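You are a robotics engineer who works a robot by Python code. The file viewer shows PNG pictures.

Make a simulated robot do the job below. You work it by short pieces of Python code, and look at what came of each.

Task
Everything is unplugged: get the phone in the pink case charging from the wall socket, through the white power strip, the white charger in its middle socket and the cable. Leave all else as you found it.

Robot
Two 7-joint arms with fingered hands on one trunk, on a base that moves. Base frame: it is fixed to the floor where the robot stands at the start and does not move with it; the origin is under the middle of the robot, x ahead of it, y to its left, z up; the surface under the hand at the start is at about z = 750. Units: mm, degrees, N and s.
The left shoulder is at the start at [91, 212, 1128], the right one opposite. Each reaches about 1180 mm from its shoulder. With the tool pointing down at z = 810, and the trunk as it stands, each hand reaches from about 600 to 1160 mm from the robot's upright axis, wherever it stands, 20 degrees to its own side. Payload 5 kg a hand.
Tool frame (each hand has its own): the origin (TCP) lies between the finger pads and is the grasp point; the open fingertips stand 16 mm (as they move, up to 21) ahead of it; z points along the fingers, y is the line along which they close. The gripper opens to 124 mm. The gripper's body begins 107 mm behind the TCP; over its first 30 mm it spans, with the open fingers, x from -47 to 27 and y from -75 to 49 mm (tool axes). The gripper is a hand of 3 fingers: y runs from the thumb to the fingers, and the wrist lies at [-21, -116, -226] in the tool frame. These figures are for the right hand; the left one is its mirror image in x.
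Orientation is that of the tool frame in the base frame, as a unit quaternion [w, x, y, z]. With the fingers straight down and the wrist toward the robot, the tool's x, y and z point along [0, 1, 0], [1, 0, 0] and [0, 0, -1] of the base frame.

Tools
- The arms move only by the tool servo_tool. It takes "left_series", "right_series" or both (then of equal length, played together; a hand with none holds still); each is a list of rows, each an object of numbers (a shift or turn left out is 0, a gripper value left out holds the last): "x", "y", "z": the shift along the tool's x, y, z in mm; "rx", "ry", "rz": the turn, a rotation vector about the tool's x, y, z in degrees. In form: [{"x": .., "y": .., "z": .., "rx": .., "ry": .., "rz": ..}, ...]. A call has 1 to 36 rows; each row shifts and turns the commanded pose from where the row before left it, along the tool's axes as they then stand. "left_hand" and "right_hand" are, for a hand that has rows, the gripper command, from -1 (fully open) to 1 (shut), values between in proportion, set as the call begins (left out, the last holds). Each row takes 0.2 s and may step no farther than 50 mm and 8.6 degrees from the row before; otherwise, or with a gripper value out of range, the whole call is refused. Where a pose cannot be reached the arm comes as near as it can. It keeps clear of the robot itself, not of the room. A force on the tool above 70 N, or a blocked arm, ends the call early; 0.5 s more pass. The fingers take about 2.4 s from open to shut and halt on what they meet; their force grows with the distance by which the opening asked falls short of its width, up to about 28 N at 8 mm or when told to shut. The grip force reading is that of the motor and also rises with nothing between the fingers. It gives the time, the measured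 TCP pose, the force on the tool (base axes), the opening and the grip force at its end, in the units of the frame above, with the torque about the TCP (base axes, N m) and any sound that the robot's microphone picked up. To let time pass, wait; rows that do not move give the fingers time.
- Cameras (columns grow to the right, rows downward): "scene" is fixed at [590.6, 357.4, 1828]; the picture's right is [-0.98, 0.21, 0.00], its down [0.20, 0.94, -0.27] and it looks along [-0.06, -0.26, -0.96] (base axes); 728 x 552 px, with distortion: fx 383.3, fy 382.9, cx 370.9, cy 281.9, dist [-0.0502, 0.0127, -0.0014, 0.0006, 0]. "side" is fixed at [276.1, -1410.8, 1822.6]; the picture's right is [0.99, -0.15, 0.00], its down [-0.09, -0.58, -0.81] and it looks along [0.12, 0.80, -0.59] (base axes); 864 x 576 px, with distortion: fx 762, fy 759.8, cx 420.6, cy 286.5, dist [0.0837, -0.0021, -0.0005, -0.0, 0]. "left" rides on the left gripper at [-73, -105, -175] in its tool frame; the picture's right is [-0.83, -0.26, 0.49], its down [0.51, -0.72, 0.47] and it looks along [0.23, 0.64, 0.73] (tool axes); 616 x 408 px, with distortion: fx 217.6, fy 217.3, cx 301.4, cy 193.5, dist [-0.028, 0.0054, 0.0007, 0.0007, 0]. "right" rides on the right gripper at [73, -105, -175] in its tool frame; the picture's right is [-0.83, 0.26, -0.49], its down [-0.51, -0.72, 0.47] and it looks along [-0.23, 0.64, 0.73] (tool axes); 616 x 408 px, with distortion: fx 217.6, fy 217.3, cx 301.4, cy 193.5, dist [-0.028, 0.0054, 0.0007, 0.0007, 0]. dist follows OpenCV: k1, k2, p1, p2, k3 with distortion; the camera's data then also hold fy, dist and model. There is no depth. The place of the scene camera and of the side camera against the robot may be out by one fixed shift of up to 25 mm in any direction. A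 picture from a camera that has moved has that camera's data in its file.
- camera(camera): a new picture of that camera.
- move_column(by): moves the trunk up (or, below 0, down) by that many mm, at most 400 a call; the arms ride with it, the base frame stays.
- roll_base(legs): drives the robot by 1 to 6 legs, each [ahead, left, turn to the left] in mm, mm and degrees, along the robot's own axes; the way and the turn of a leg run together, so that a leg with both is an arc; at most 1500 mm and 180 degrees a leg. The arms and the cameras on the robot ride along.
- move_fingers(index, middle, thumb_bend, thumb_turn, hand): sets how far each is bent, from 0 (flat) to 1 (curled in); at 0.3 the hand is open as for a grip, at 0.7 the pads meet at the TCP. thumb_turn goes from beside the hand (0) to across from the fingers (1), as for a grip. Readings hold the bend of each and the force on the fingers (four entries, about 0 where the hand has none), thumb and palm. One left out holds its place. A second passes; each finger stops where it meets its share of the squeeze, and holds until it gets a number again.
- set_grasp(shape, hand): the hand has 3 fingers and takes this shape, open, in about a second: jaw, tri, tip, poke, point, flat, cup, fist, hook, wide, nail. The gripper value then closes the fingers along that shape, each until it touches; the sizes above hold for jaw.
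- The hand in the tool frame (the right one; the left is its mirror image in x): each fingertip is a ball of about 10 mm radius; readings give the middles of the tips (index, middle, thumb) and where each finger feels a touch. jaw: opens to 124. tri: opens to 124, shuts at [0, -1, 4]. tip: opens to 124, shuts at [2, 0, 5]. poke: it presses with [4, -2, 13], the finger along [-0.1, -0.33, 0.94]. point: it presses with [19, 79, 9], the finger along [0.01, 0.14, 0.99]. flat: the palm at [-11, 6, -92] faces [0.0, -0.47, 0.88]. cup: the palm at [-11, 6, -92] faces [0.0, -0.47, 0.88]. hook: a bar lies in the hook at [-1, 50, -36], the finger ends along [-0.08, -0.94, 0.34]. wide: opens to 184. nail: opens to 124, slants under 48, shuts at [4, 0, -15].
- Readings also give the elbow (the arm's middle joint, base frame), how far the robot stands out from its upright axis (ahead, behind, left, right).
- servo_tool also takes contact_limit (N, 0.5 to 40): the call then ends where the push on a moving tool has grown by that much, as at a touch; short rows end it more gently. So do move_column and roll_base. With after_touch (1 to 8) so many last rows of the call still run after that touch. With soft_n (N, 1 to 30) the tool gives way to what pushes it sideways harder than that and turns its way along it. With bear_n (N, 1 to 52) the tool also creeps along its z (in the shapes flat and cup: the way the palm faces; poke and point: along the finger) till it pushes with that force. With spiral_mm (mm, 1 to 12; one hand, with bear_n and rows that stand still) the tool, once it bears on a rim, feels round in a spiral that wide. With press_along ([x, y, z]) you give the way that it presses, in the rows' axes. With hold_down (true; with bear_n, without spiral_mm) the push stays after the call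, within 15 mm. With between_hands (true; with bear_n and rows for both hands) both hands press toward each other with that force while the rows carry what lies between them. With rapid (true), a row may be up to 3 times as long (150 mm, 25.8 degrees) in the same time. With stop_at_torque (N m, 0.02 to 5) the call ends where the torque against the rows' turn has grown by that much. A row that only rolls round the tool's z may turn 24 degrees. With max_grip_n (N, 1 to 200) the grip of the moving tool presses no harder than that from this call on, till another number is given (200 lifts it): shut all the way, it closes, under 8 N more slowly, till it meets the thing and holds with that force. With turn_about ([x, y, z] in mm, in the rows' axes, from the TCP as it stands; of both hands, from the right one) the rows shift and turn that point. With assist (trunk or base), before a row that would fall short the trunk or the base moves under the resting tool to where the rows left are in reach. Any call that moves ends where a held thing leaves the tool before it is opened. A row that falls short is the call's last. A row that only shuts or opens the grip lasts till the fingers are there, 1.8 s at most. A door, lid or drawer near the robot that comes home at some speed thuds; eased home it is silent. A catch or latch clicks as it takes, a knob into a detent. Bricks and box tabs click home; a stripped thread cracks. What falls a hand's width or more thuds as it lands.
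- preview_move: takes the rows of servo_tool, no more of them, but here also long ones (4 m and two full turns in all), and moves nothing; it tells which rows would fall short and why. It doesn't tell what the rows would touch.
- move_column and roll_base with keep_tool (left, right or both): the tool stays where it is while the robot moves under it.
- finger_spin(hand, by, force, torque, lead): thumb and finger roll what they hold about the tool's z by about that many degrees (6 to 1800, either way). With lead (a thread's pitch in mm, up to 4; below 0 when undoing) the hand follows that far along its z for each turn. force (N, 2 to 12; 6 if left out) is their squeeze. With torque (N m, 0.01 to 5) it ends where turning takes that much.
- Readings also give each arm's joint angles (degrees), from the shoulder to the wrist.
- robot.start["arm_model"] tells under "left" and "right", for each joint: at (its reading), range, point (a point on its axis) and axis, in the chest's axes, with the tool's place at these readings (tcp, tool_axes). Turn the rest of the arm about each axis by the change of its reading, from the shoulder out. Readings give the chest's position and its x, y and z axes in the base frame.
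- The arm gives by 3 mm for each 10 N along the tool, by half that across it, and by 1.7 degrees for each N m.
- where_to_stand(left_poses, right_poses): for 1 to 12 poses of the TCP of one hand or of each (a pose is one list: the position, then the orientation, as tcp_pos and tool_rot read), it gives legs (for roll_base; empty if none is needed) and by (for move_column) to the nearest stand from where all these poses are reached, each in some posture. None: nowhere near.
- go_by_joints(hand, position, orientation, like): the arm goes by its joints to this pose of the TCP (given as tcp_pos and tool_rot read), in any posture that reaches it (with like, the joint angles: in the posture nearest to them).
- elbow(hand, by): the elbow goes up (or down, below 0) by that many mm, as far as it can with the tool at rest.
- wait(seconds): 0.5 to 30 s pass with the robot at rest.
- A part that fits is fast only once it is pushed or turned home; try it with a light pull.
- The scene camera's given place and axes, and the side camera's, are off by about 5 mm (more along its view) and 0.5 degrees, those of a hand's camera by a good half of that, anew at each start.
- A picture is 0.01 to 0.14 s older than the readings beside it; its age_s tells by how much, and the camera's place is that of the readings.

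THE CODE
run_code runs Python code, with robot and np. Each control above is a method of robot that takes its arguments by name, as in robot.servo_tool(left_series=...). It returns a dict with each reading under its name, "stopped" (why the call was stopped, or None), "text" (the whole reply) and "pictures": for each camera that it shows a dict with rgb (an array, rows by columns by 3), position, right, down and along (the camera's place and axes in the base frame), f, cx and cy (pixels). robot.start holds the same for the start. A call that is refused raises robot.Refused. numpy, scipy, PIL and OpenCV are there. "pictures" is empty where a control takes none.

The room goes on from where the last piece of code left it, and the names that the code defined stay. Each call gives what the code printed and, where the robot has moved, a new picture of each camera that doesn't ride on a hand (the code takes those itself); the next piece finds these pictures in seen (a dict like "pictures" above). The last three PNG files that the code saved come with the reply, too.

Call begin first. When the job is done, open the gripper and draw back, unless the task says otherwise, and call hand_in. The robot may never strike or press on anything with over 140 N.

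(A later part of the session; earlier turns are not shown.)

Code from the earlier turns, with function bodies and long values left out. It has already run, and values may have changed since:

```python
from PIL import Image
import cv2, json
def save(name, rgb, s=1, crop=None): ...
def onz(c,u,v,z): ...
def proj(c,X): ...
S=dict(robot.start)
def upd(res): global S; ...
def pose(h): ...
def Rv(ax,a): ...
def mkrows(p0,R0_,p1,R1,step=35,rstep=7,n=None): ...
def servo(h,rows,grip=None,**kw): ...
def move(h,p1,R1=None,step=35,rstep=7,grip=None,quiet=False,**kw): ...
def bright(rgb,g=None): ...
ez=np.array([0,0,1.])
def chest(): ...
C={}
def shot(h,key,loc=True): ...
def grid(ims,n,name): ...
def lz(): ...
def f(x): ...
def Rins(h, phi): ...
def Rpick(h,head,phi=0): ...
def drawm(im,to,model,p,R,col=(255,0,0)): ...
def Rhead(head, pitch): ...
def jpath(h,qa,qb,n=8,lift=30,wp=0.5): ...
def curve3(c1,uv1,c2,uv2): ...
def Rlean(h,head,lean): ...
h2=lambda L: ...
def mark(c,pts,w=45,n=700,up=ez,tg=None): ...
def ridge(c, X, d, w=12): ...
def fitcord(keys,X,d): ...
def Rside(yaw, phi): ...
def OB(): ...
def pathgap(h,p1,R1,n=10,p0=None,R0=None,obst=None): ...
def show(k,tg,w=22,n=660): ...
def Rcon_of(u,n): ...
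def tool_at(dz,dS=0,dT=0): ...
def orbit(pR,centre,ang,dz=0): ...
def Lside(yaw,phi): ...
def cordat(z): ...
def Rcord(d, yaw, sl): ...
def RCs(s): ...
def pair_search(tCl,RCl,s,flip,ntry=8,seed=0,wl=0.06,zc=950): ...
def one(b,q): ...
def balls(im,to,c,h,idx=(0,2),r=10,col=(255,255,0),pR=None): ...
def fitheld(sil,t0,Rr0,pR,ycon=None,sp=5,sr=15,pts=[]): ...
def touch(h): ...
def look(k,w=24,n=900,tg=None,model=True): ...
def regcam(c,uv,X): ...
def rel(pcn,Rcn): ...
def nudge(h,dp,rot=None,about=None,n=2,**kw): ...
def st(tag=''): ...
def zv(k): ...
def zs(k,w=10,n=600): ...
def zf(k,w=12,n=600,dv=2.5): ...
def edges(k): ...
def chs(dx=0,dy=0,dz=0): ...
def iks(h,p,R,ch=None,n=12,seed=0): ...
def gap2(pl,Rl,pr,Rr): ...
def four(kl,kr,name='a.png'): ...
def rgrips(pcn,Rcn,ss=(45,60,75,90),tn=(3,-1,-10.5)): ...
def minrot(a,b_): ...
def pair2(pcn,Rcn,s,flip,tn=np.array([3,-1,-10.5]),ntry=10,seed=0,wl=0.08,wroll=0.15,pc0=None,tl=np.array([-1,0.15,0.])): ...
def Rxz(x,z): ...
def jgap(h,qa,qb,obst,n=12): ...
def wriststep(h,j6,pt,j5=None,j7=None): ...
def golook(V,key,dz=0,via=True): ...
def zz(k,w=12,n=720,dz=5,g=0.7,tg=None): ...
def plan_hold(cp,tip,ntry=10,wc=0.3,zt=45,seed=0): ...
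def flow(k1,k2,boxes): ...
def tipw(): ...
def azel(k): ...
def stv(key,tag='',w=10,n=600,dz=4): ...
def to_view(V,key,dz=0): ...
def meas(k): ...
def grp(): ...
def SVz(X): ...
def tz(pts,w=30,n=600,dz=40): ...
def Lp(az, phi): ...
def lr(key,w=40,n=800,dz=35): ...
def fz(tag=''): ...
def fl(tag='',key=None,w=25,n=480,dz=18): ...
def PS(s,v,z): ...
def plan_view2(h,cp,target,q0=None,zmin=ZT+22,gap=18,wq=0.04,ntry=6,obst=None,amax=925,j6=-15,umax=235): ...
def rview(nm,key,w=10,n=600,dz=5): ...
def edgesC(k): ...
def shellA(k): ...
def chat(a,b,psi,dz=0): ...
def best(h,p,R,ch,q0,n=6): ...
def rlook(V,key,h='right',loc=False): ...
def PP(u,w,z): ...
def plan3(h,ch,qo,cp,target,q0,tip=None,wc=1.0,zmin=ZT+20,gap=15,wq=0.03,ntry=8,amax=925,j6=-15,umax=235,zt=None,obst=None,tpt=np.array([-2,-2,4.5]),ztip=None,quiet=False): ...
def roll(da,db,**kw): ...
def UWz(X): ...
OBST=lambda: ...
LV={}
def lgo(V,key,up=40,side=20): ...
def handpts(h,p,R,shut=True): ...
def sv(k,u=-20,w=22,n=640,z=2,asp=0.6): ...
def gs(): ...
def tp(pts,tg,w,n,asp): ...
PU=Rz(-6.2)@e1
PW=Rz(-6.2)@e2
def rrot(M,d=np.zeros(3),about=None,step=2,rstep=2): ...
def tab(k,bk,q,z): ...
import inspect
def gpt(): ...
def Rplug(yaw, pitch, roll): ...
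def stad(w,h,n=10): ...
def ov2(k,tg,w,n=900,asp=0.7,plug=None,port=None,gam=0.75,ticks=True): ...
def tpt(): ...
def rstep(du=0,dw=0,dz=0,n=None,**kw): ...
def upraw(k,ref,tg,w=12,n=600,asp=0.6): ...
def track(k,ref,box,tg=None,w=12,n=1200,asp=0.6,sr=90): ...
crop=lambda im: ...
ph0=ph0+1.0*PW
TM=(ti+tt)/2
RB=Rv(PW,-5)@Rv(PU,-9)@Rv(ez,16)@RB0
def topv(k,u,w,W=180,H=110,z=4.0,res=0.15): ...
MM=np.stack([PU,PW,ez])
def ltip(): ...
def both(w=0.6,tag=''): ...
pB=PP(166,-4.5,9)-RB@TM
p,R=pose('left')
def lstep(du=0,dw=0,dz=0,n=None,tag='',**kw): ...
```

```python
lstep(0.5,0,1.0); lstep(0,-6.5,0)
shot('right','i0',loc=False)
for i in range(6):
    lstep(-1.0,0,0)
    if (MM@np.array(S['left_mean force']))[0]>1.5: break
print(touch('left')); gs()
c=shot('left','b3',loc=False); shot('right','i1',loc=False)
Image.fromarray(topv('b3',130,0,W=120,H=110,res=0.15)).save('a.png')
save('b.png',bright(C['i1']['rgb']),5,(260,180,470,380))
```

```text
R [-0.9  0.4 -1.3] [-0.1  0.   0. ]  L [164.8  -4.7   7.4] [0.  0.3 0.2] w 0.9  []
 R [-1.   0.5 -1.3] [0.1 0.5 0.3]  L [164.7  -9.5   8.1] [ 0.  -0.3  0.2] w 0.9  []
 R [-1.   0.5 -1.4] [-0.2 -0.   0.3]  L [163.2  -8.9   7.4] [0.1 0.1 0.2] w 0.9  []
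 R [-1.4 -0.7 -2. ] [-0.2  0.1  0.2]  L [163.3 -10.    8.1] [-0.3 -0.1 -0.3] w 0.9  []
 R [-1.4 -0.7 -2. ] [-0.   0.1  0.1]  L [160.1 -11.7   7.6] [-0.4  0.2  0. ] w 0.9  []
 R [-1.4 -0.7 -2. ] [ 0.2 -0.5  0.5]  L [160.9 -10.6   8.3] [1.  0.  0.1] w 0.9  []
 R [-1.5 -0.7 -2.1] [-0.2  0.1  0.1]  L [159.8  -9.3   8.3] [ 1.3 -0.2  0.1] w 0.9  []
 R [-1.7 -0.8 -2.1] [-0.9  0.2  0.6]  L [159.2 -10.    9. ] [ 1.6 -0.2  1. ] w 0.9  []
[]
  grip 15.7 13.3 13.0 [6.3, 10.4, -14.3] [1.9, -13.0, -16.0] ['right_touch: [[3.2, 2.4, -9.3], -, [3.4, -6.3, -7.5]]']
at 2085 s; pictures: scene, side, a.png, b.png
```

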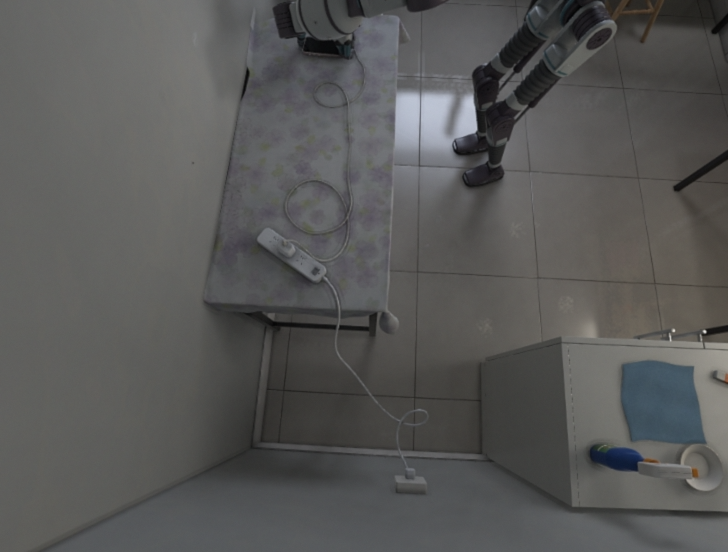

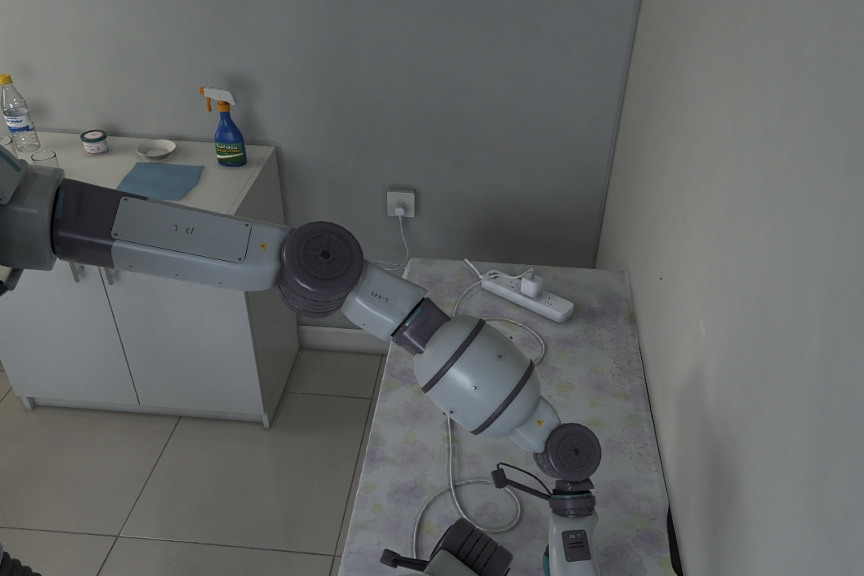

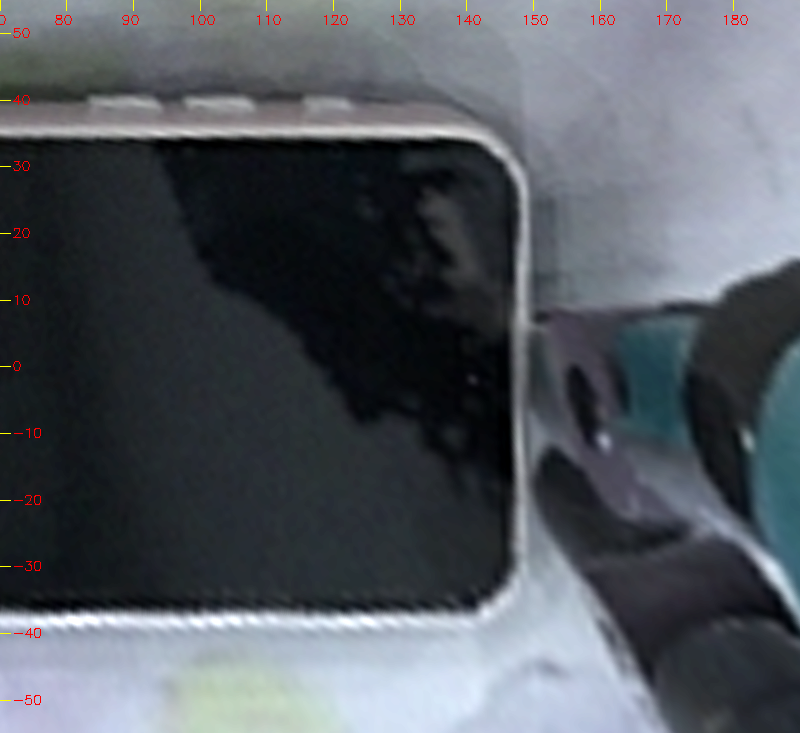

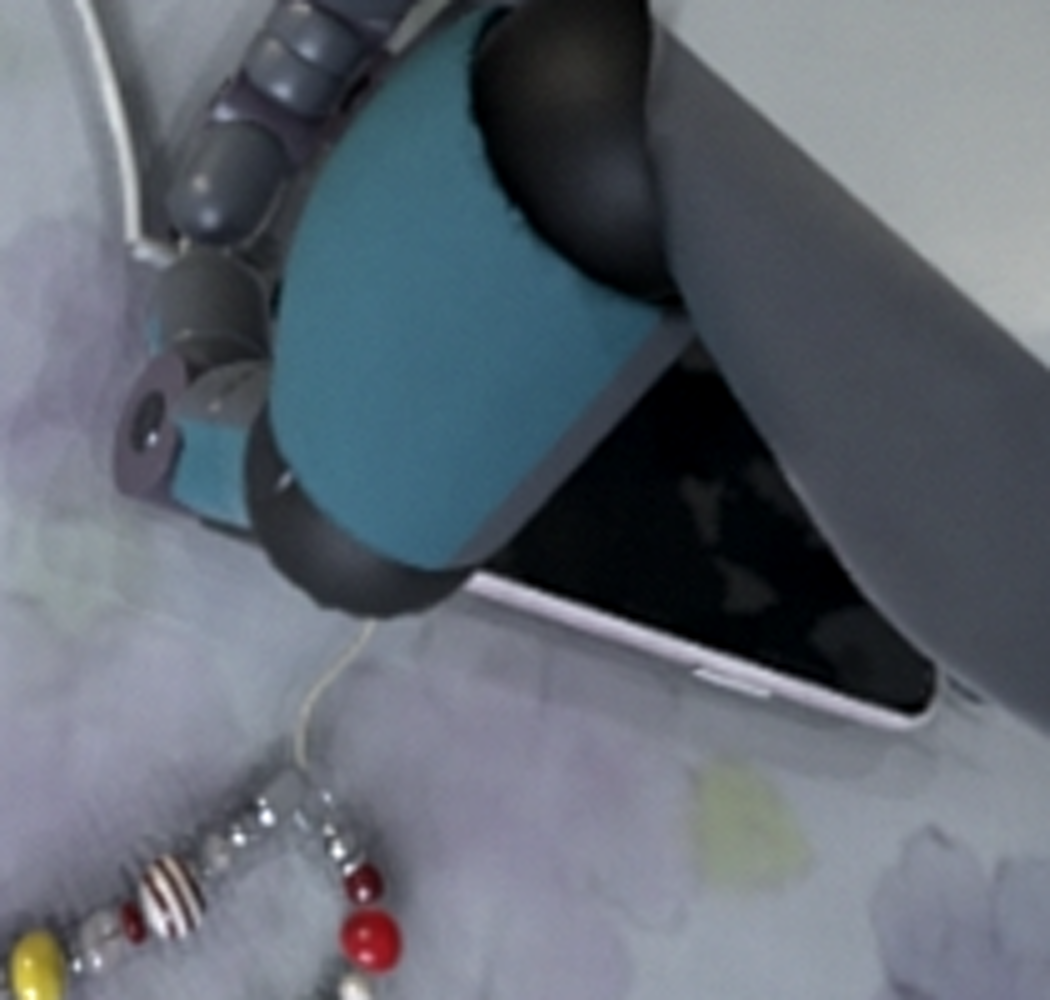

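```python
def trk(k,ref,box,s=8,sr=9):
    x0,y0,x1,y1=box
    f=lambda im,b: cv2.resize(im[b[1]:b[3],b[0]:b[2]].mean(2).astype(np.float32),None,fx=s,fy=s,interpolation=cv2.INTER_CUBIC)
    T=f(C[ref]['rgb'],box); B=f(C[k]['rgb'],(x0-sr,y0-sr,x1+sr,y1+sr))
    r=cv2.matchTemplate(B,T,cv2.TM_CCOEFF_NORMED); _,mx,_,loc=cv2.minMaxLoc(r)
    return np.array(loc)/s-sr,mx
def inhand(k,ref='i0'):
    c=C[ref]; out=[]
    for box,z in [((396,309,419,323),0.),((282,220,292,233),0.)]:
        d,mx=trk(k,ref,box); q=np.array([(box[0]+box[2])/2,(box[1]+box[3])/2])
        a=onz(c,q,ph0[2]+z); b=onz(c,q+d,ph0[2]+z); out.append(((MM@(np.ravel(b)-np.ravel(a)))[:2].round(1),round(mx,2)))
    print('    phone',*out[0],'relief',*out[1])
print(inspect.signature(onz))
inhand('i1')
lstep(0,0,-2.0); shot('right','i2',loc=False); inhand('i2')
```

```text
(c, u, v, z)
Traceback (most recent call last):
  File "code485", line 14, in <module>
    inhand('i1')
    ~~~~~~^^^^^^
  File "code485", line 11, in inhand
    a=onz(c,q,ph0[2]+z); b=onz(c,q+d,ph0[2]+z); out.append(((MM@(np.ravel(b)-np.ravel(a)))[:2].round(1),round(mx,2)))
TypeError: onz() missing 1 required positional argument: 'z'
at 2085 s; pictures: none, as the robot has not moved
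```

```python
def inhand(k,ref='i0'):
    c=C[ref]; out=[]
    for box,z in [((396,309,419,323),0.),((282,220,292,233),0.)]:
        d,mx=trk(k,ref,box); q=np.array([(box[0]+box[2])/2,(box[1]+box[3])/2])
        a=onz(c,*q,ph0[2]+z); b=onz(c,*(q+d),ph0[2]+z); out.append(((MM@(np.ravel(b)-np.ravel(a)))[:2].round(1),round(mx,2)))
    print('    phone',*out[0],'relief',*out[1])
def rs(du=0,dw=0,dz=0,n=None,tag='',**kw):
    d=du*PU+dw*PW+dz*ez; p,R=pose('right'); n=n or max(1,int(np.ceil(np.linalg.norm(d)/1.0)))
    v=R.T@d/n; servo('right',[dict(x=float(v[0]),y=float(v[1]),z=float(v[2]))]*n,**kw); both(tag=tag); shot('right','ii',loc=False); inhand('ii')
inhand('i1')
lstep(0,0,-2.0); shot('right','i2',loc=False); inhand('i2')
for i in range(4):
    rs(1.0)
    if (MM@np.array(S['right_mean force']))[0]<-5: break
gs()
```

```text
phone [-0.5  0.8] 0.99 relief [0.1 0. ] 1.0
 R [-1.9 -0.9 -2.1] [-0.7  0.1  0. ]  L [159.9 -11.7   7.8] [ 0.9 -1.5  5.4] w 0.9  []
    phone [-0.3  0.9] 0.99 relief [0.1 0. ] 1.0
 R [-1.4 -0.8 -1.9] [-2.   0.1 -0.6]  L [160.  -11.7   7.8] [ 0.7 -1.7  5.1] w 0.9  []
    phone [-0.5  0.8] 0.99 relief [0. 0.] 1.0
 R [-1.4 -0.  -1.8] [-3.6  0.1 -0.5]  L [160.2 -11.5   7.9] [ 1.6 -1.4  4.5] w 0.9  []
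    phone [-1.2  0.7] 0.99 relief [-0.   0.1] 1.0
 R [ 1.6  1.5 -0.6] [-4.3 -0.2  0. ]  L [159.7 -10.1   9.8] [ 2.3 -1.1  4.5] w 0.9  []
    phone [-1.1  0.5] 1.0 relief [-0.1  0.1] 1.0
 R [ 2.6 -0.5 -0.8] [-5.4  0.3 -0.4]  L [159.9  -9.9   9.8] [ 3.  -0.8  4.1] w 0.9  []
    phone [-1.2  0.9] 0.99 relief [-0.1  0.1] 1.0
  grip 16.2 13.3 12.5 [6.3, 10.4, -14.3] [4.0, -12.8, -15.6] ['right_touch: [[2.7, 2.6, -9.0], -, [3.9, -5.4, -8.4]]']
at 2091 s; pictures: scene, side
```

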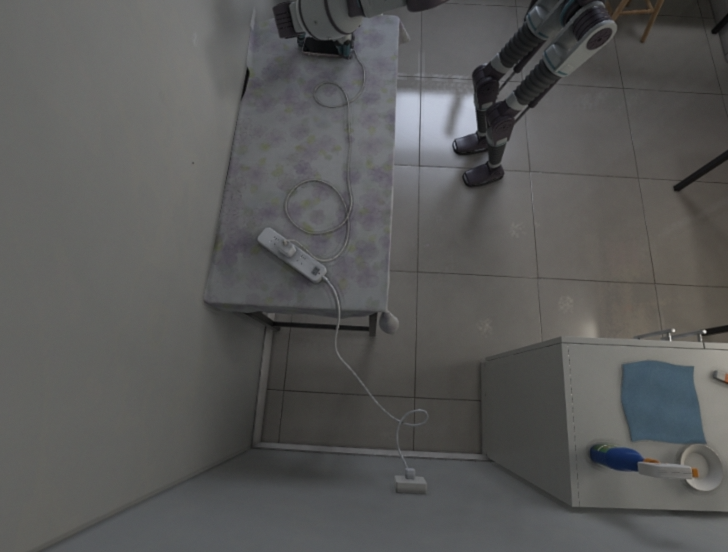

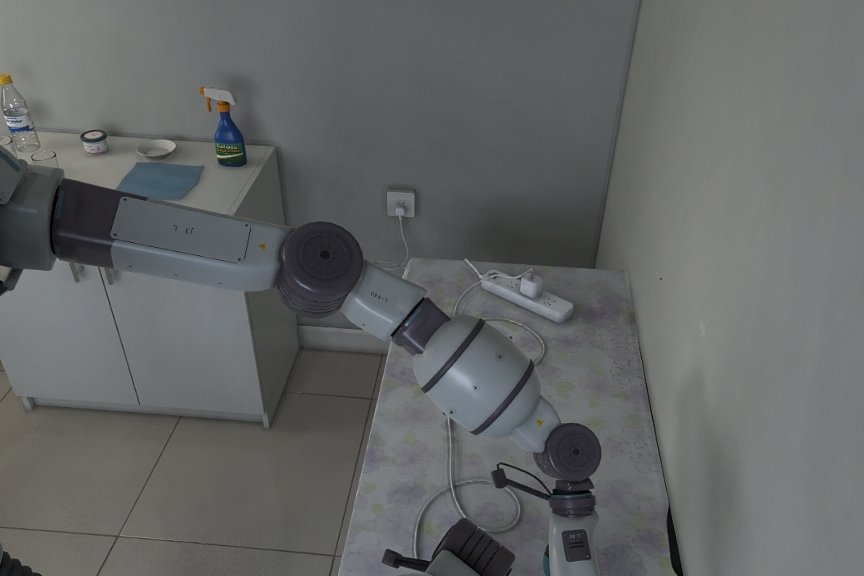

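```python
def inhand(k,ref='i0'):
    c=C[ref]; out=[]
    for box,z in [((396,309,419,323),0.),((282,220,292,233),0.)]:
        d,mx=trk(k,ref,box,sr=12); q=np.array([(box[0]+box[2])/2,(box[1]+box[3])/2])
        a=onz(c,*q,ph0[2]+z); b=onz(c,*(q+d),ph0[2]+z); out.append(((MM@(np.ravel(b)-np.ravel(a)))[:2].round(1),round(mx,2)))
    print('    phone',*out[0],'relief',*out[1]); global IH; IH=out
for i in range(8):
    rs(1.0)
    if (MM@np.array(S['right_mean force']))[0]<-12.5 or np.linalg.norm(IH[1][0])>1.5: break
gs()
save('b.png',bright(C['ii']['rgb']),5,(260,180,470,380))
```

```text
R [ 2.2  0.5 -1.6] [-6.5 -0.1  0.1]  L [159.   -9.1   9.1] [ 4.7 -0.2  3.4] w 0.9  []
    phone [-1.2  0.6] 1.0 relief [-0.3  0. ] 0.99
 R [ 2.8  0.3 -1.6] [-7.8  0.5  0.4]  L [159.3  -9.    9.1] [ 5.2 -0.7  3.3] w 0.9  []
    phone [-0.9  0.8] 1.0 relief [-0.4 -0. ] 0.99
 R [ 2.3 -0.6 -1.6] [-8.3  0.4  0.2]  L [159.5  -8.9   9.1] [ 5.9 -0.7  3.5] w 0.9  []
    phone [-1.1  0.8] 0.99 relief [-0.5  0. ] 0.99
 R [ 3.9 -0.3 -1.9] [-9.6  0.9  0.7]  L [159.3  -9.7   9. ] [ 7.3 -0.6  3. ] w 0.9  []
    phone [-0.9  0.8] 0.99 relief [-0.6  0. ] 0.99
 R [ 4.6 -0.7 -2.2] [-10.    0.6   0.4]  L [159.5  -9.8   9. ] [ 8.4 -0.5  2.8] w 0.9  []
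    phone [-1.2  0.6] 0.99 relief [-0.8  0.1] 0.99
 R [ 4.5  1.3 -1.8] [-10.8   1.    1. ]  L [159.7  -9.7   9. ] [ 9.1 -0.4  2.3] w 0.9  []
    phone [-1.5  0.3] 0.99 relief [-0.9  0. ] 0.99
 R [ 5.6  0.6 -1.6] [-12.    0.5   1.7]  L [161.2 -10.2   9.6] [ 9.9 -0.3  2.1] w 1.0  []
    phone [-1.9 -0.1] 1.0 relief [-1.3  0. ] 0.98
 R [ 7.2  0.9 -0.9] [-12.8   0.9   1.1]  L [161.2 -10.2   9.6] [10.4 -0.9  2.5] w 1.0  []
    phone [-2.5  0. ] 1.0 relief [-1.8  0.1] 0.98
  grip 18.5 15.3 12.6 [6.4, 10.0, -13.3] [4.1, -13.4, -16.6] ['right_touch: [[3.5, 2.8, -9.2], -, [3.1, -5.7, -5.9]]']
at 2101 s; pictures: scene, side, b.png
```

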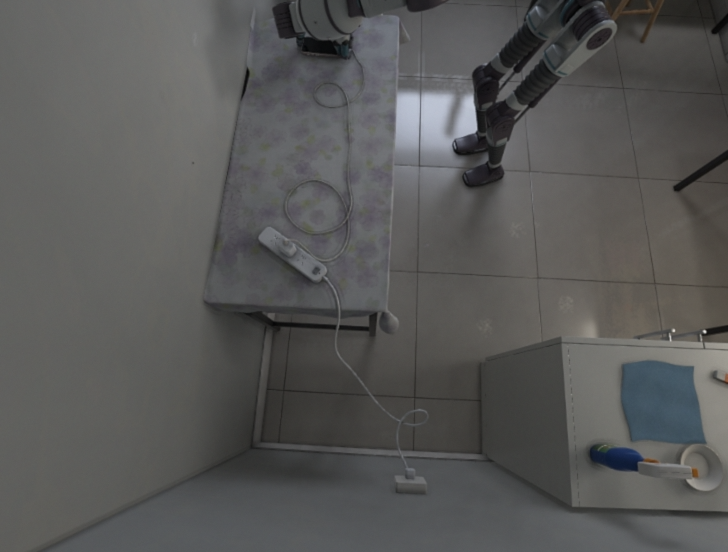

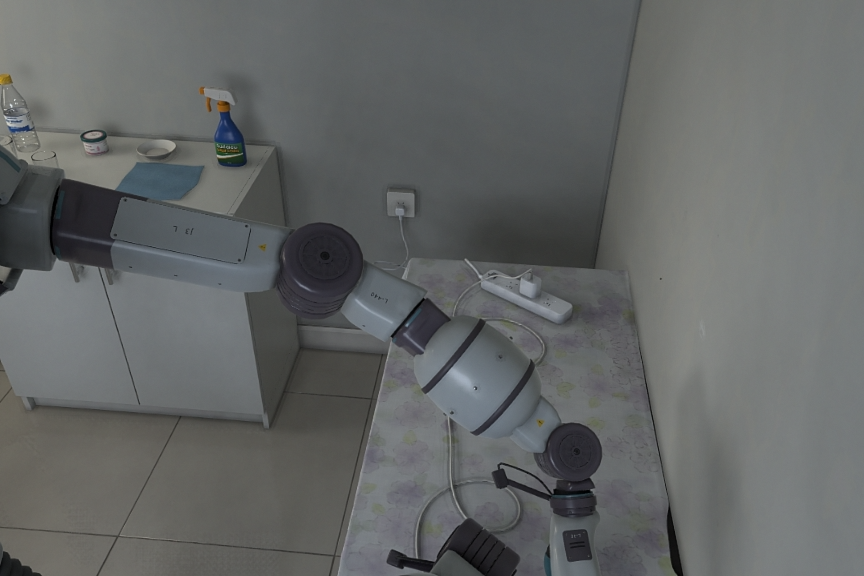

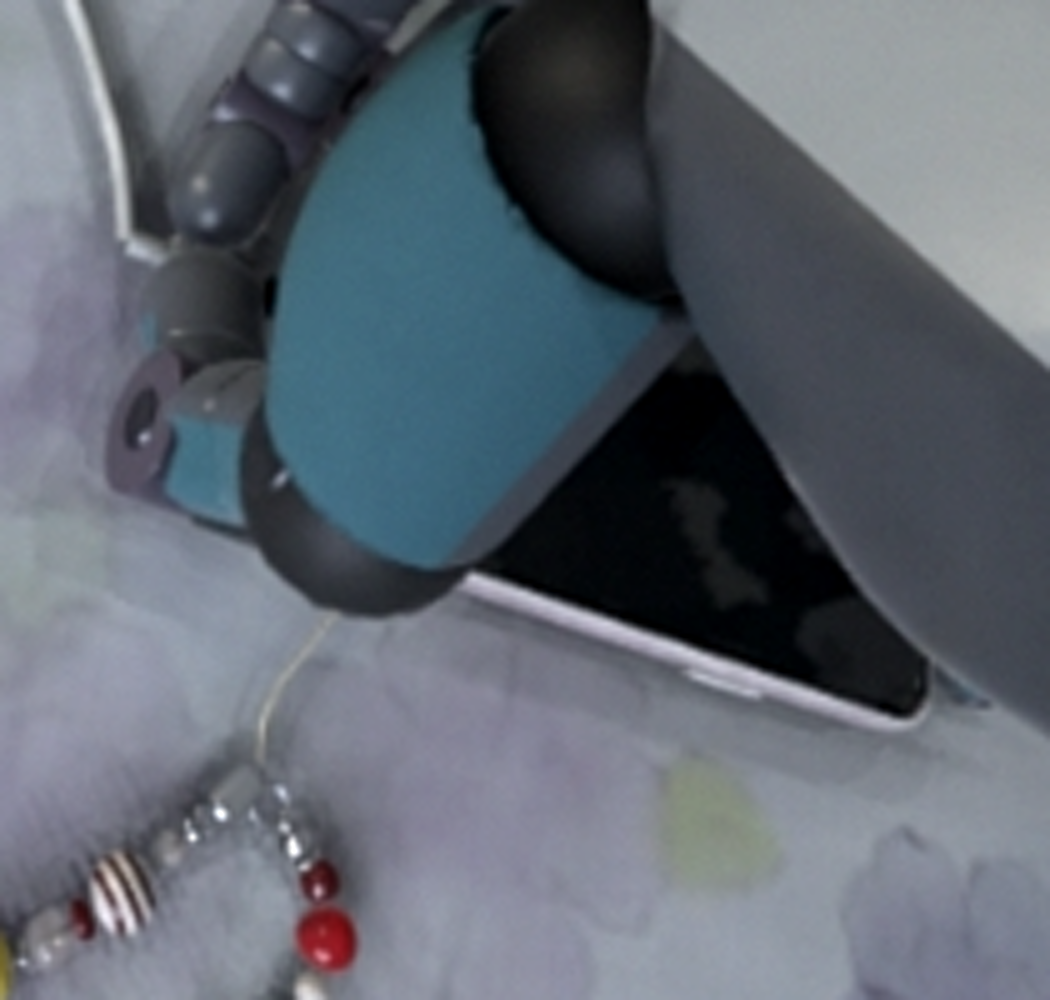

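```python
def rr(axis,deg,about=None,tag=''):
    p,R=pose('right'); g=gpt() if about is None else about; M=Rv(axis,deg); dd=(g-p)-M@(g-p)
    servo('right',mkrows(np.zeros(3),R,dd,M@R,1,1,n=max(2,int(abs(deg))))); both(tag=tag); shot('right','ii',loc=False); inhand('ii')
rr(PW,2.0,tag='nose down')
rs(0,0,-1.0,tag='down')
rr(PW,-2.0,tag='back')
rs(0,0,1.0,tag='up')
gs()
```

```text
nose down R [ 8.1  0.2 -1.5] [-11.6   0.7   2.1]  L [161.2 -10.2   9.6] [10.3 -0.6  2.1] w 0.9  []
    phone [-0.  1.] 1.0 relief [-3.1 -0.2] 0.98
down R [ 7.9  0.1 -1.6] [-9.6  0.9  3. ]  L [161.2 -10.2   9.5] [10.2 -0.7  2.5] w 1.0  []
    phone [0.3 1.2] 0.99 relief [-3.  -0.3] 0.98
back R [ 7.9  0.3 -1. ] [-10.4  -0.1   3.6]  L [161.2 -10.2   9.6] [10.2 -0.4  2.2] w 1.0  []
    phone [-3.6 -0. ] 1.0 relief [-3.1 -0.2] 0.99
up R [ 8.1  0.3 -0.9] [-11.1   0.1   1.5]  L [161.2 -10.2   9.6] [10.3 -0.2  2.2] w 0.9  []
    phone [-3.4 -0.1] 1.0 relief [-3.1 -0.2] 0.98
  grip 19.4 14.7 13.3 [6.4, 10.0, -13.3] [4.1, -13.4, -16.6] ['right_touch: [[3.0, 3.2, -8.9], -, [4.7, -6.1, -8.0]]']
at 2105 s; pictures: scene, side
```

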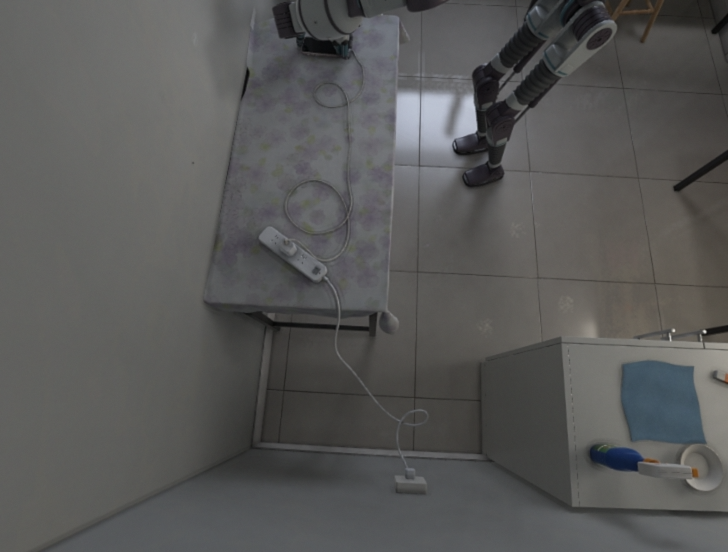

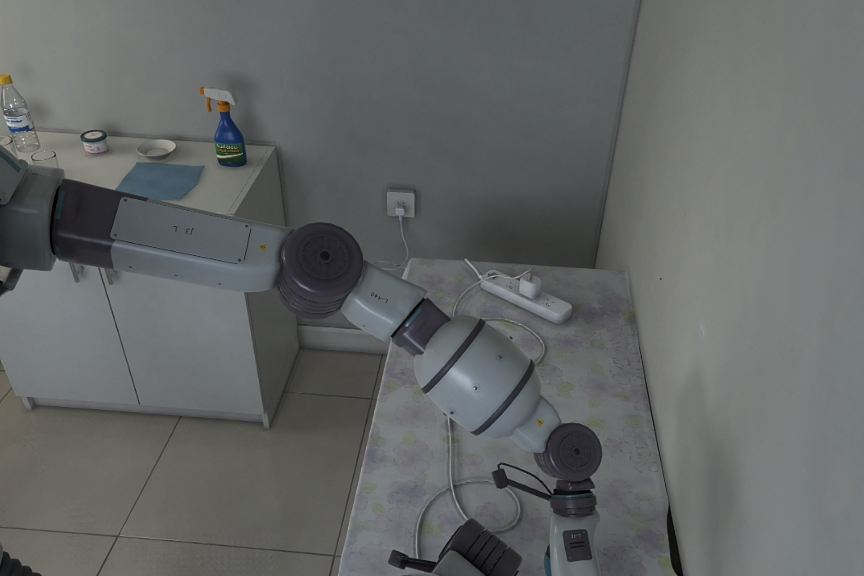

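```python
for i in range(9):
    Fu=(MM@np.array(S['right_mean force']))[0]
    if Fu>-1.3: break
    rs(-2.0 if Fu<-4.5 else -1.0)
gs()
```

```text
R [ 7.6  0.  -0.8] [-7.3  0.9  0.2]  L [161.  -10.2   9.5] [ 8.6 -0.6  3.2] w 0.9  []
    phone [-3.5  0.4] 0.99 relief [-3.1 -0.2] 0.99
 R [ 5.7 -0.3 -1.9] [-3.9  0.4  0.5]  L [159.1 -11.    8.4] [5.3 0.2 3.7] w 1.2  []
    phone [-3.8  0.7] 1.0 relief [-3.  -0.2] 0.99
 R [ 5.2 -0.6 -1.5] [-2.2  0.2  0.2]  L [158.9 -11.    8.4] [ 4.4 -0.5  4.3] w 1.2  []
    phone [-3.8  0.7] 1.0 relief [-2.8 -0.1] 0.99
 R [ 5.2 -0.6 -1.5] [-2.1  0.3  0.2]  L [158.9 -11.    8.4] [ 4.8 -0.3  3.7] w 1.2  []
    phone [-3.8  0.7] 1.0 relief [-2.8 -0.1] 0.99
 R [ 2.3  0.2 -0. ] [-1.3  0.3  0.1]  L [158.7 -11.    8.4] [ 3.8 -0.1  4.1] w 1.2  []
    phone [-3.9  0.8] 1.0 relief [-2.8 -0.2] 0.98
  grip 16.9 12.9 12.9 [6.4, 10.0, -13.3] [3.4, -12.5, -15.8] ['right_touch: [[2.2, 3.4, -8.0], -, [4.2, -6.1, -7.2]]']
at 2111 s; pictures: scene, side
```

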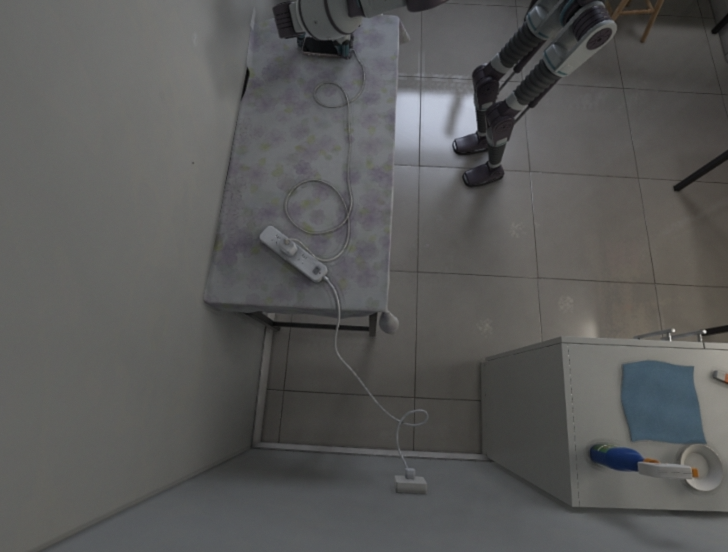

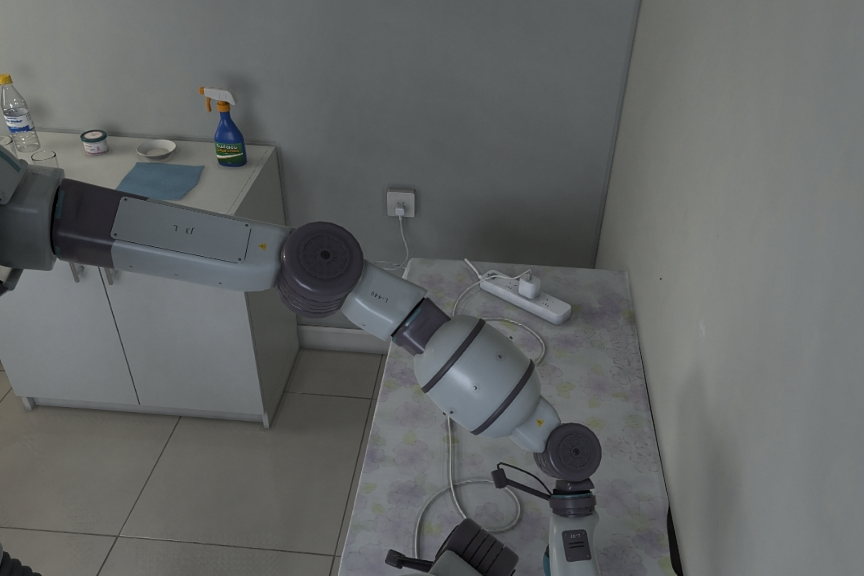

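```python
lstep(3,0,2.5); lstep(3,0,8)
p,R=pose('left'); move('left',p+45*ez,R,step=12,quiet=True); both()
c=shot('left','b4',loc=False); Image.fromarray(topv('b4',85,0)).save('b.png')
qo=S['right_joint angles']
V1=plan3('left',chest(),qo,PP(3,125,17),PP(-3,0,0),[64,8,-58,46,-30,58,35],ntry=1,gap=10,j6=120)
V2=plan3('left',chest(),qo,PP(-95,8,85),PP(-5,0,0),[30,4,-27,93,-40,-26,45],ntry=1,gap=13,j6=-16)
w1=V1[0]+45*ez+15*PW+25*PU
print(pathgap('left',w1,V1[1]),pathgap('left',V1[0],V1[1],p0=w1,R0=V1[1]))
```

```text
R [2.3 0.2 0.1] [-0.7  0.1 -0.2]  L [160.9 -10.3   8.7] [ 0.3 -0.1  0.5] w 1.2  []
 R [ 2.2  0.4 -0. ] [-0.2  0.  -0.3]  L [163.9 -11.   16.1] [-0.3  0.4  0.2] w 1.2  []
 R [ 2.2  0.2 -0.1] [ 0.1  0.2 -0.1]  L [163.2 -10.   62.4] [-0.1 -0.2  0.3] w 1.1  []
   cost 0 cam [  3. 125.  17.] tcp [158. -20.  54.] z [ 0.67 -0.6  -0.45] y [-0.15 -0.69  0.7 ] q [ 65.   9. -57.  45. -31.  57.  34.] gap 11 uv [470.  78.]
   cost 17 cam [-98.   8.  86.] tcp [ 80. 121.  47.] z [ 0.67  0.23 -0.71] y [0.73 0.01 0.69] q [ 31.   8. -31.  93. -40. -28.  42.] gap 13 uv [518. 275.]
path gap 49 zmin 799 amax 805 rot 55
path gap 11 zmin 754 amax 800 rot 0
49.42659352382003 11.426480046392399
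at 2117 s; pictures: scene, side, b.png
```

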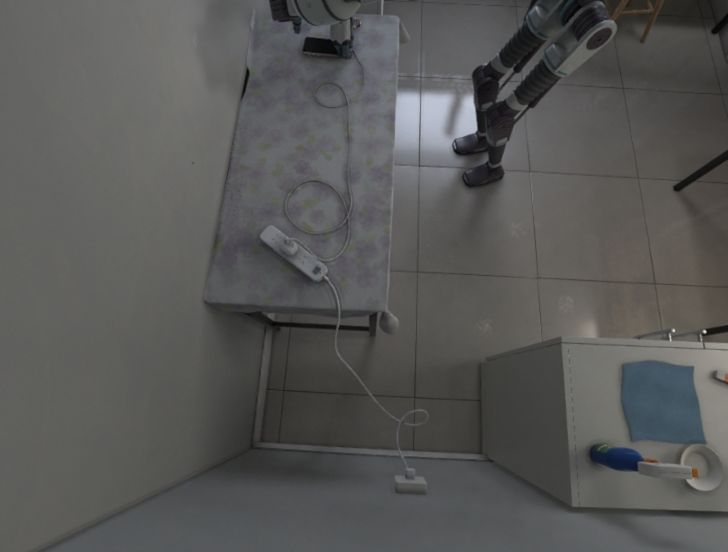

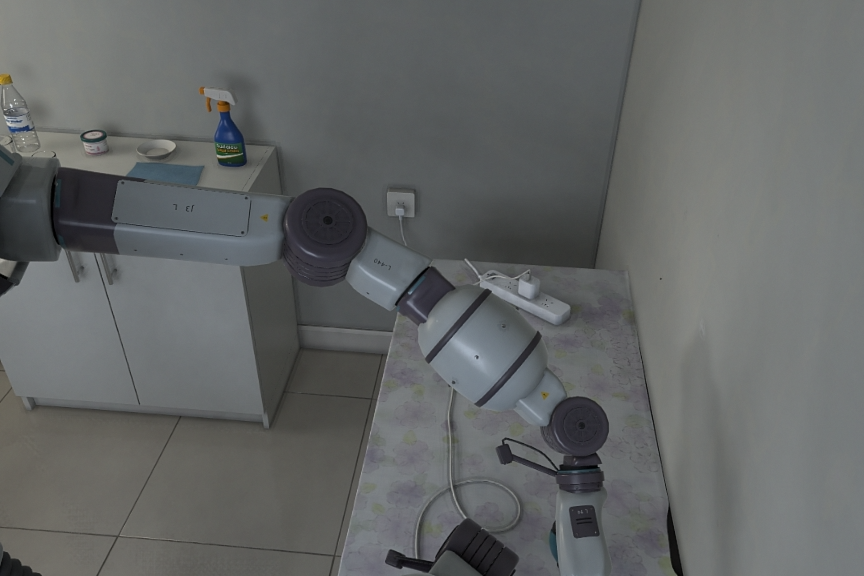

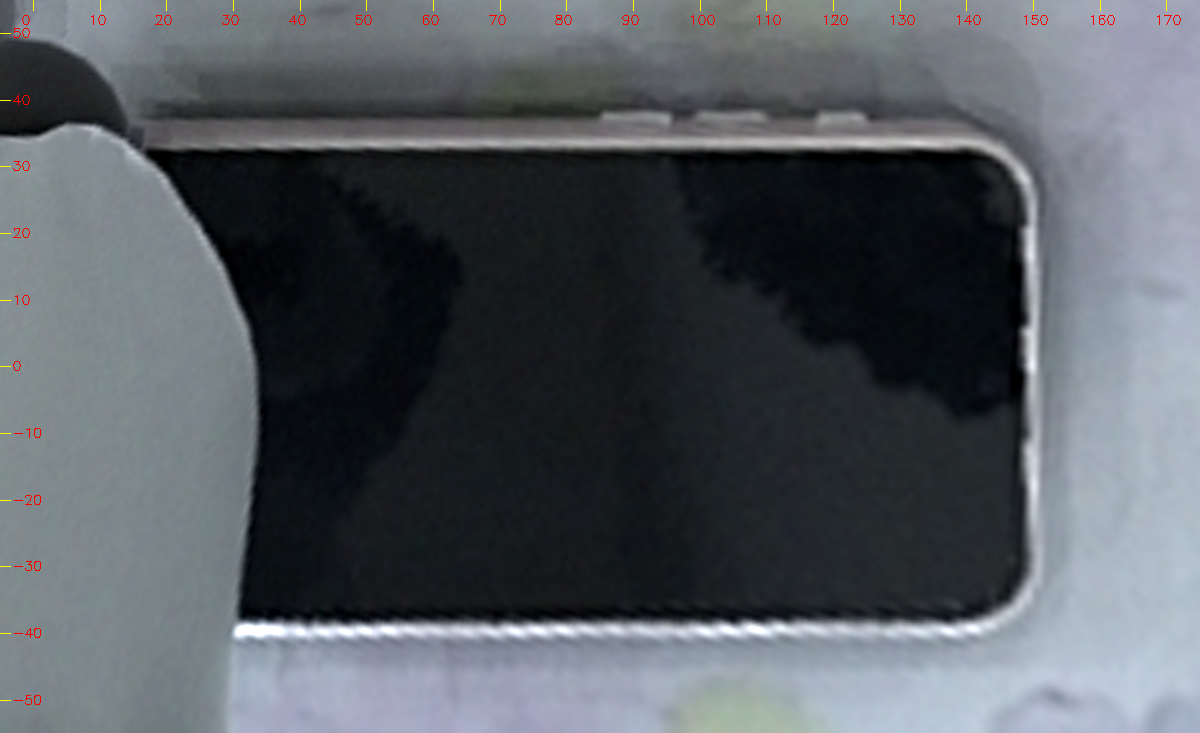

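```python
LV['s']=V1; LV['r']=V2
move('left',w1,V1[1],step=20,rstep=5,quiet=True); move('left',V1[0],V1[1],step=10); both()
c=shot('left','s20',loc=False); print(UWz(c['position']))
Image.fromarray(ov2('s20',PP(-3,0,0),12,n=1200,asp=0.7,gam=0.7)).save('a.png'); save('b.png',bright(c['rgb']),2)
```

```text
left t 2123.6 p [ 558.6 -865.1  810.9] y [-0.38 -0.6   0.7 ] z [ 0.42 -0.79 -0.45] F [0.1, 0.2, 0.0] w 0.0 g 10.0 J [72.6, 12.0, -78.8, 45.1, -5.5, 54.2, 24.3] el [181.3, -408.3, 1032.2] stop None
   err [-0.7  -0.96  0.29] 0.27
 R [ 2.1  0.3 -0.1] [0.1 0.5 0.2]  L [158.5 -24.   51. ] [-0.1 -0.2 -0.3] w 1.1  []
[  2.4 122.4  20. ]
at 2125 s; pictures: scene, side, a.png, b.png
```

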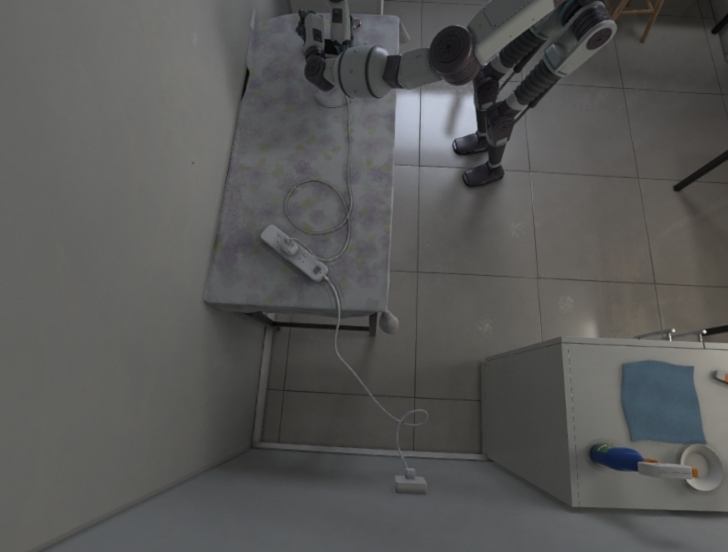

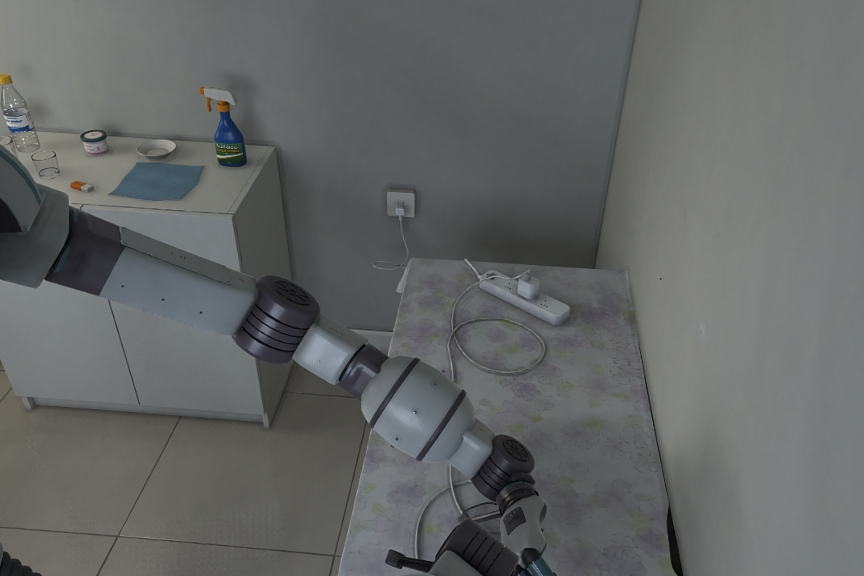

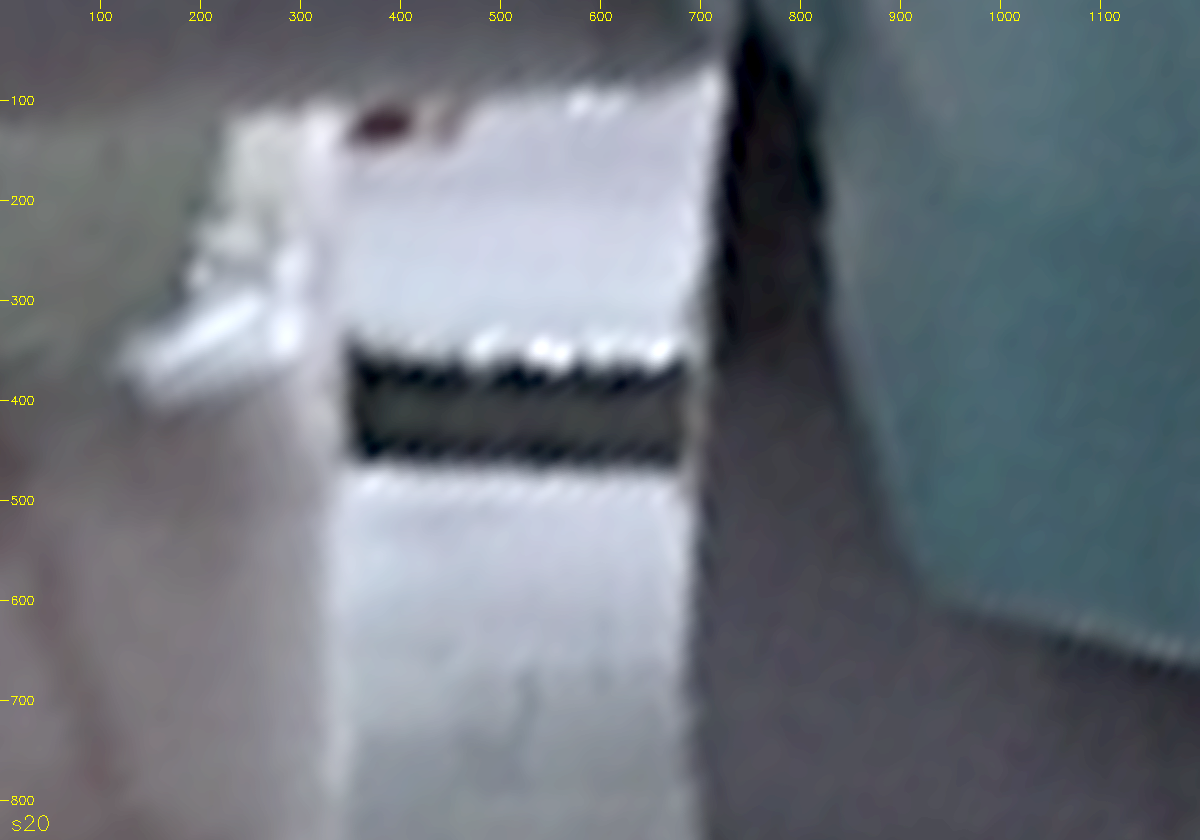

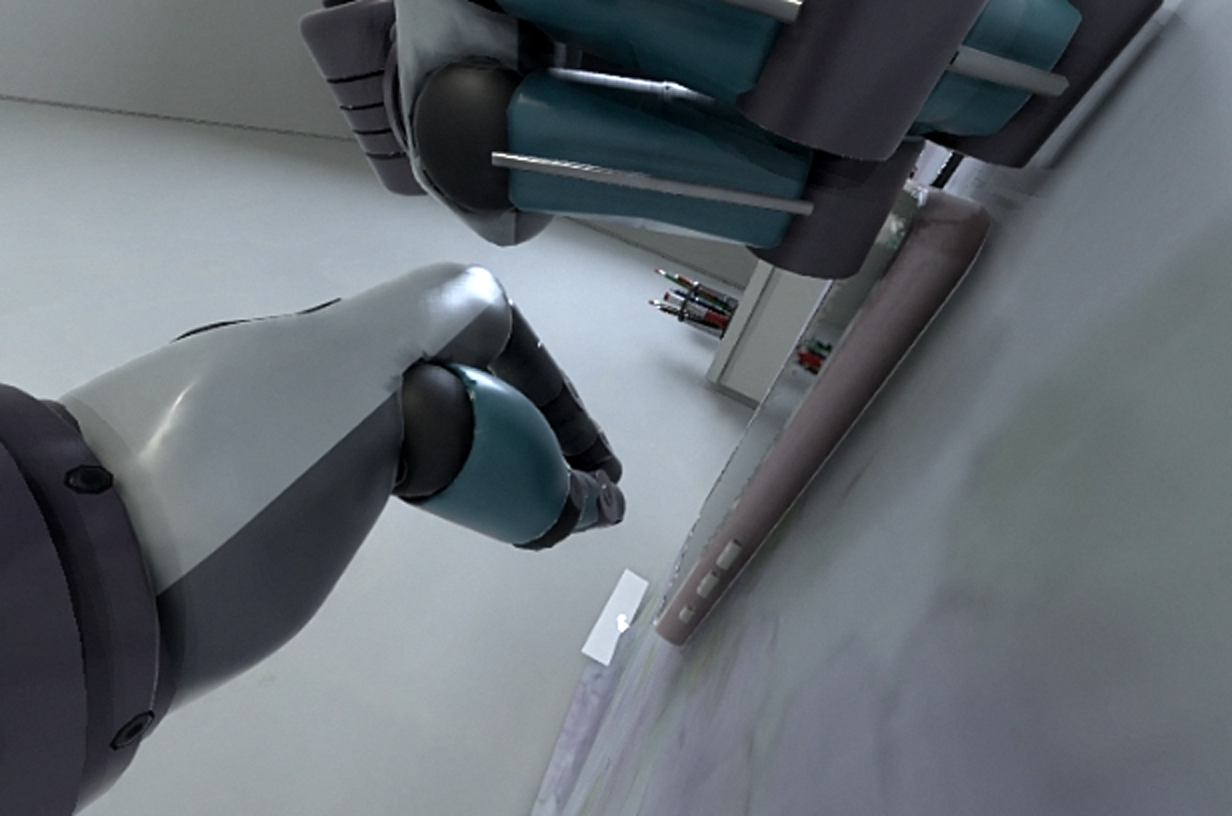

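```python
p,R=pose('left'); print(pathgap('left',p-7*PU+10*PW-2*ez,R))
lstep(-7,10,-2)
c=shot('left','s21',loc=False); print(UWz(c['position']))
Image.fromarray(ov2('s21',PP(1,0,0),10,n=1100,asp=1.0,gam=0.9)).save('a.png')
```

```text
path gap 7 zmin 753 amax 773 rot 0
7.124596948863854
 R [ 2.1  0.3 -0.1] [-0.  -0.1 -0. ]  L [152.8 -13.3  49.9] [0.2 0.2 0.2] w 1.1  []
[ -5.3 132.2  17.3]
at 2130 s; pictures: scene, side, a.png
```

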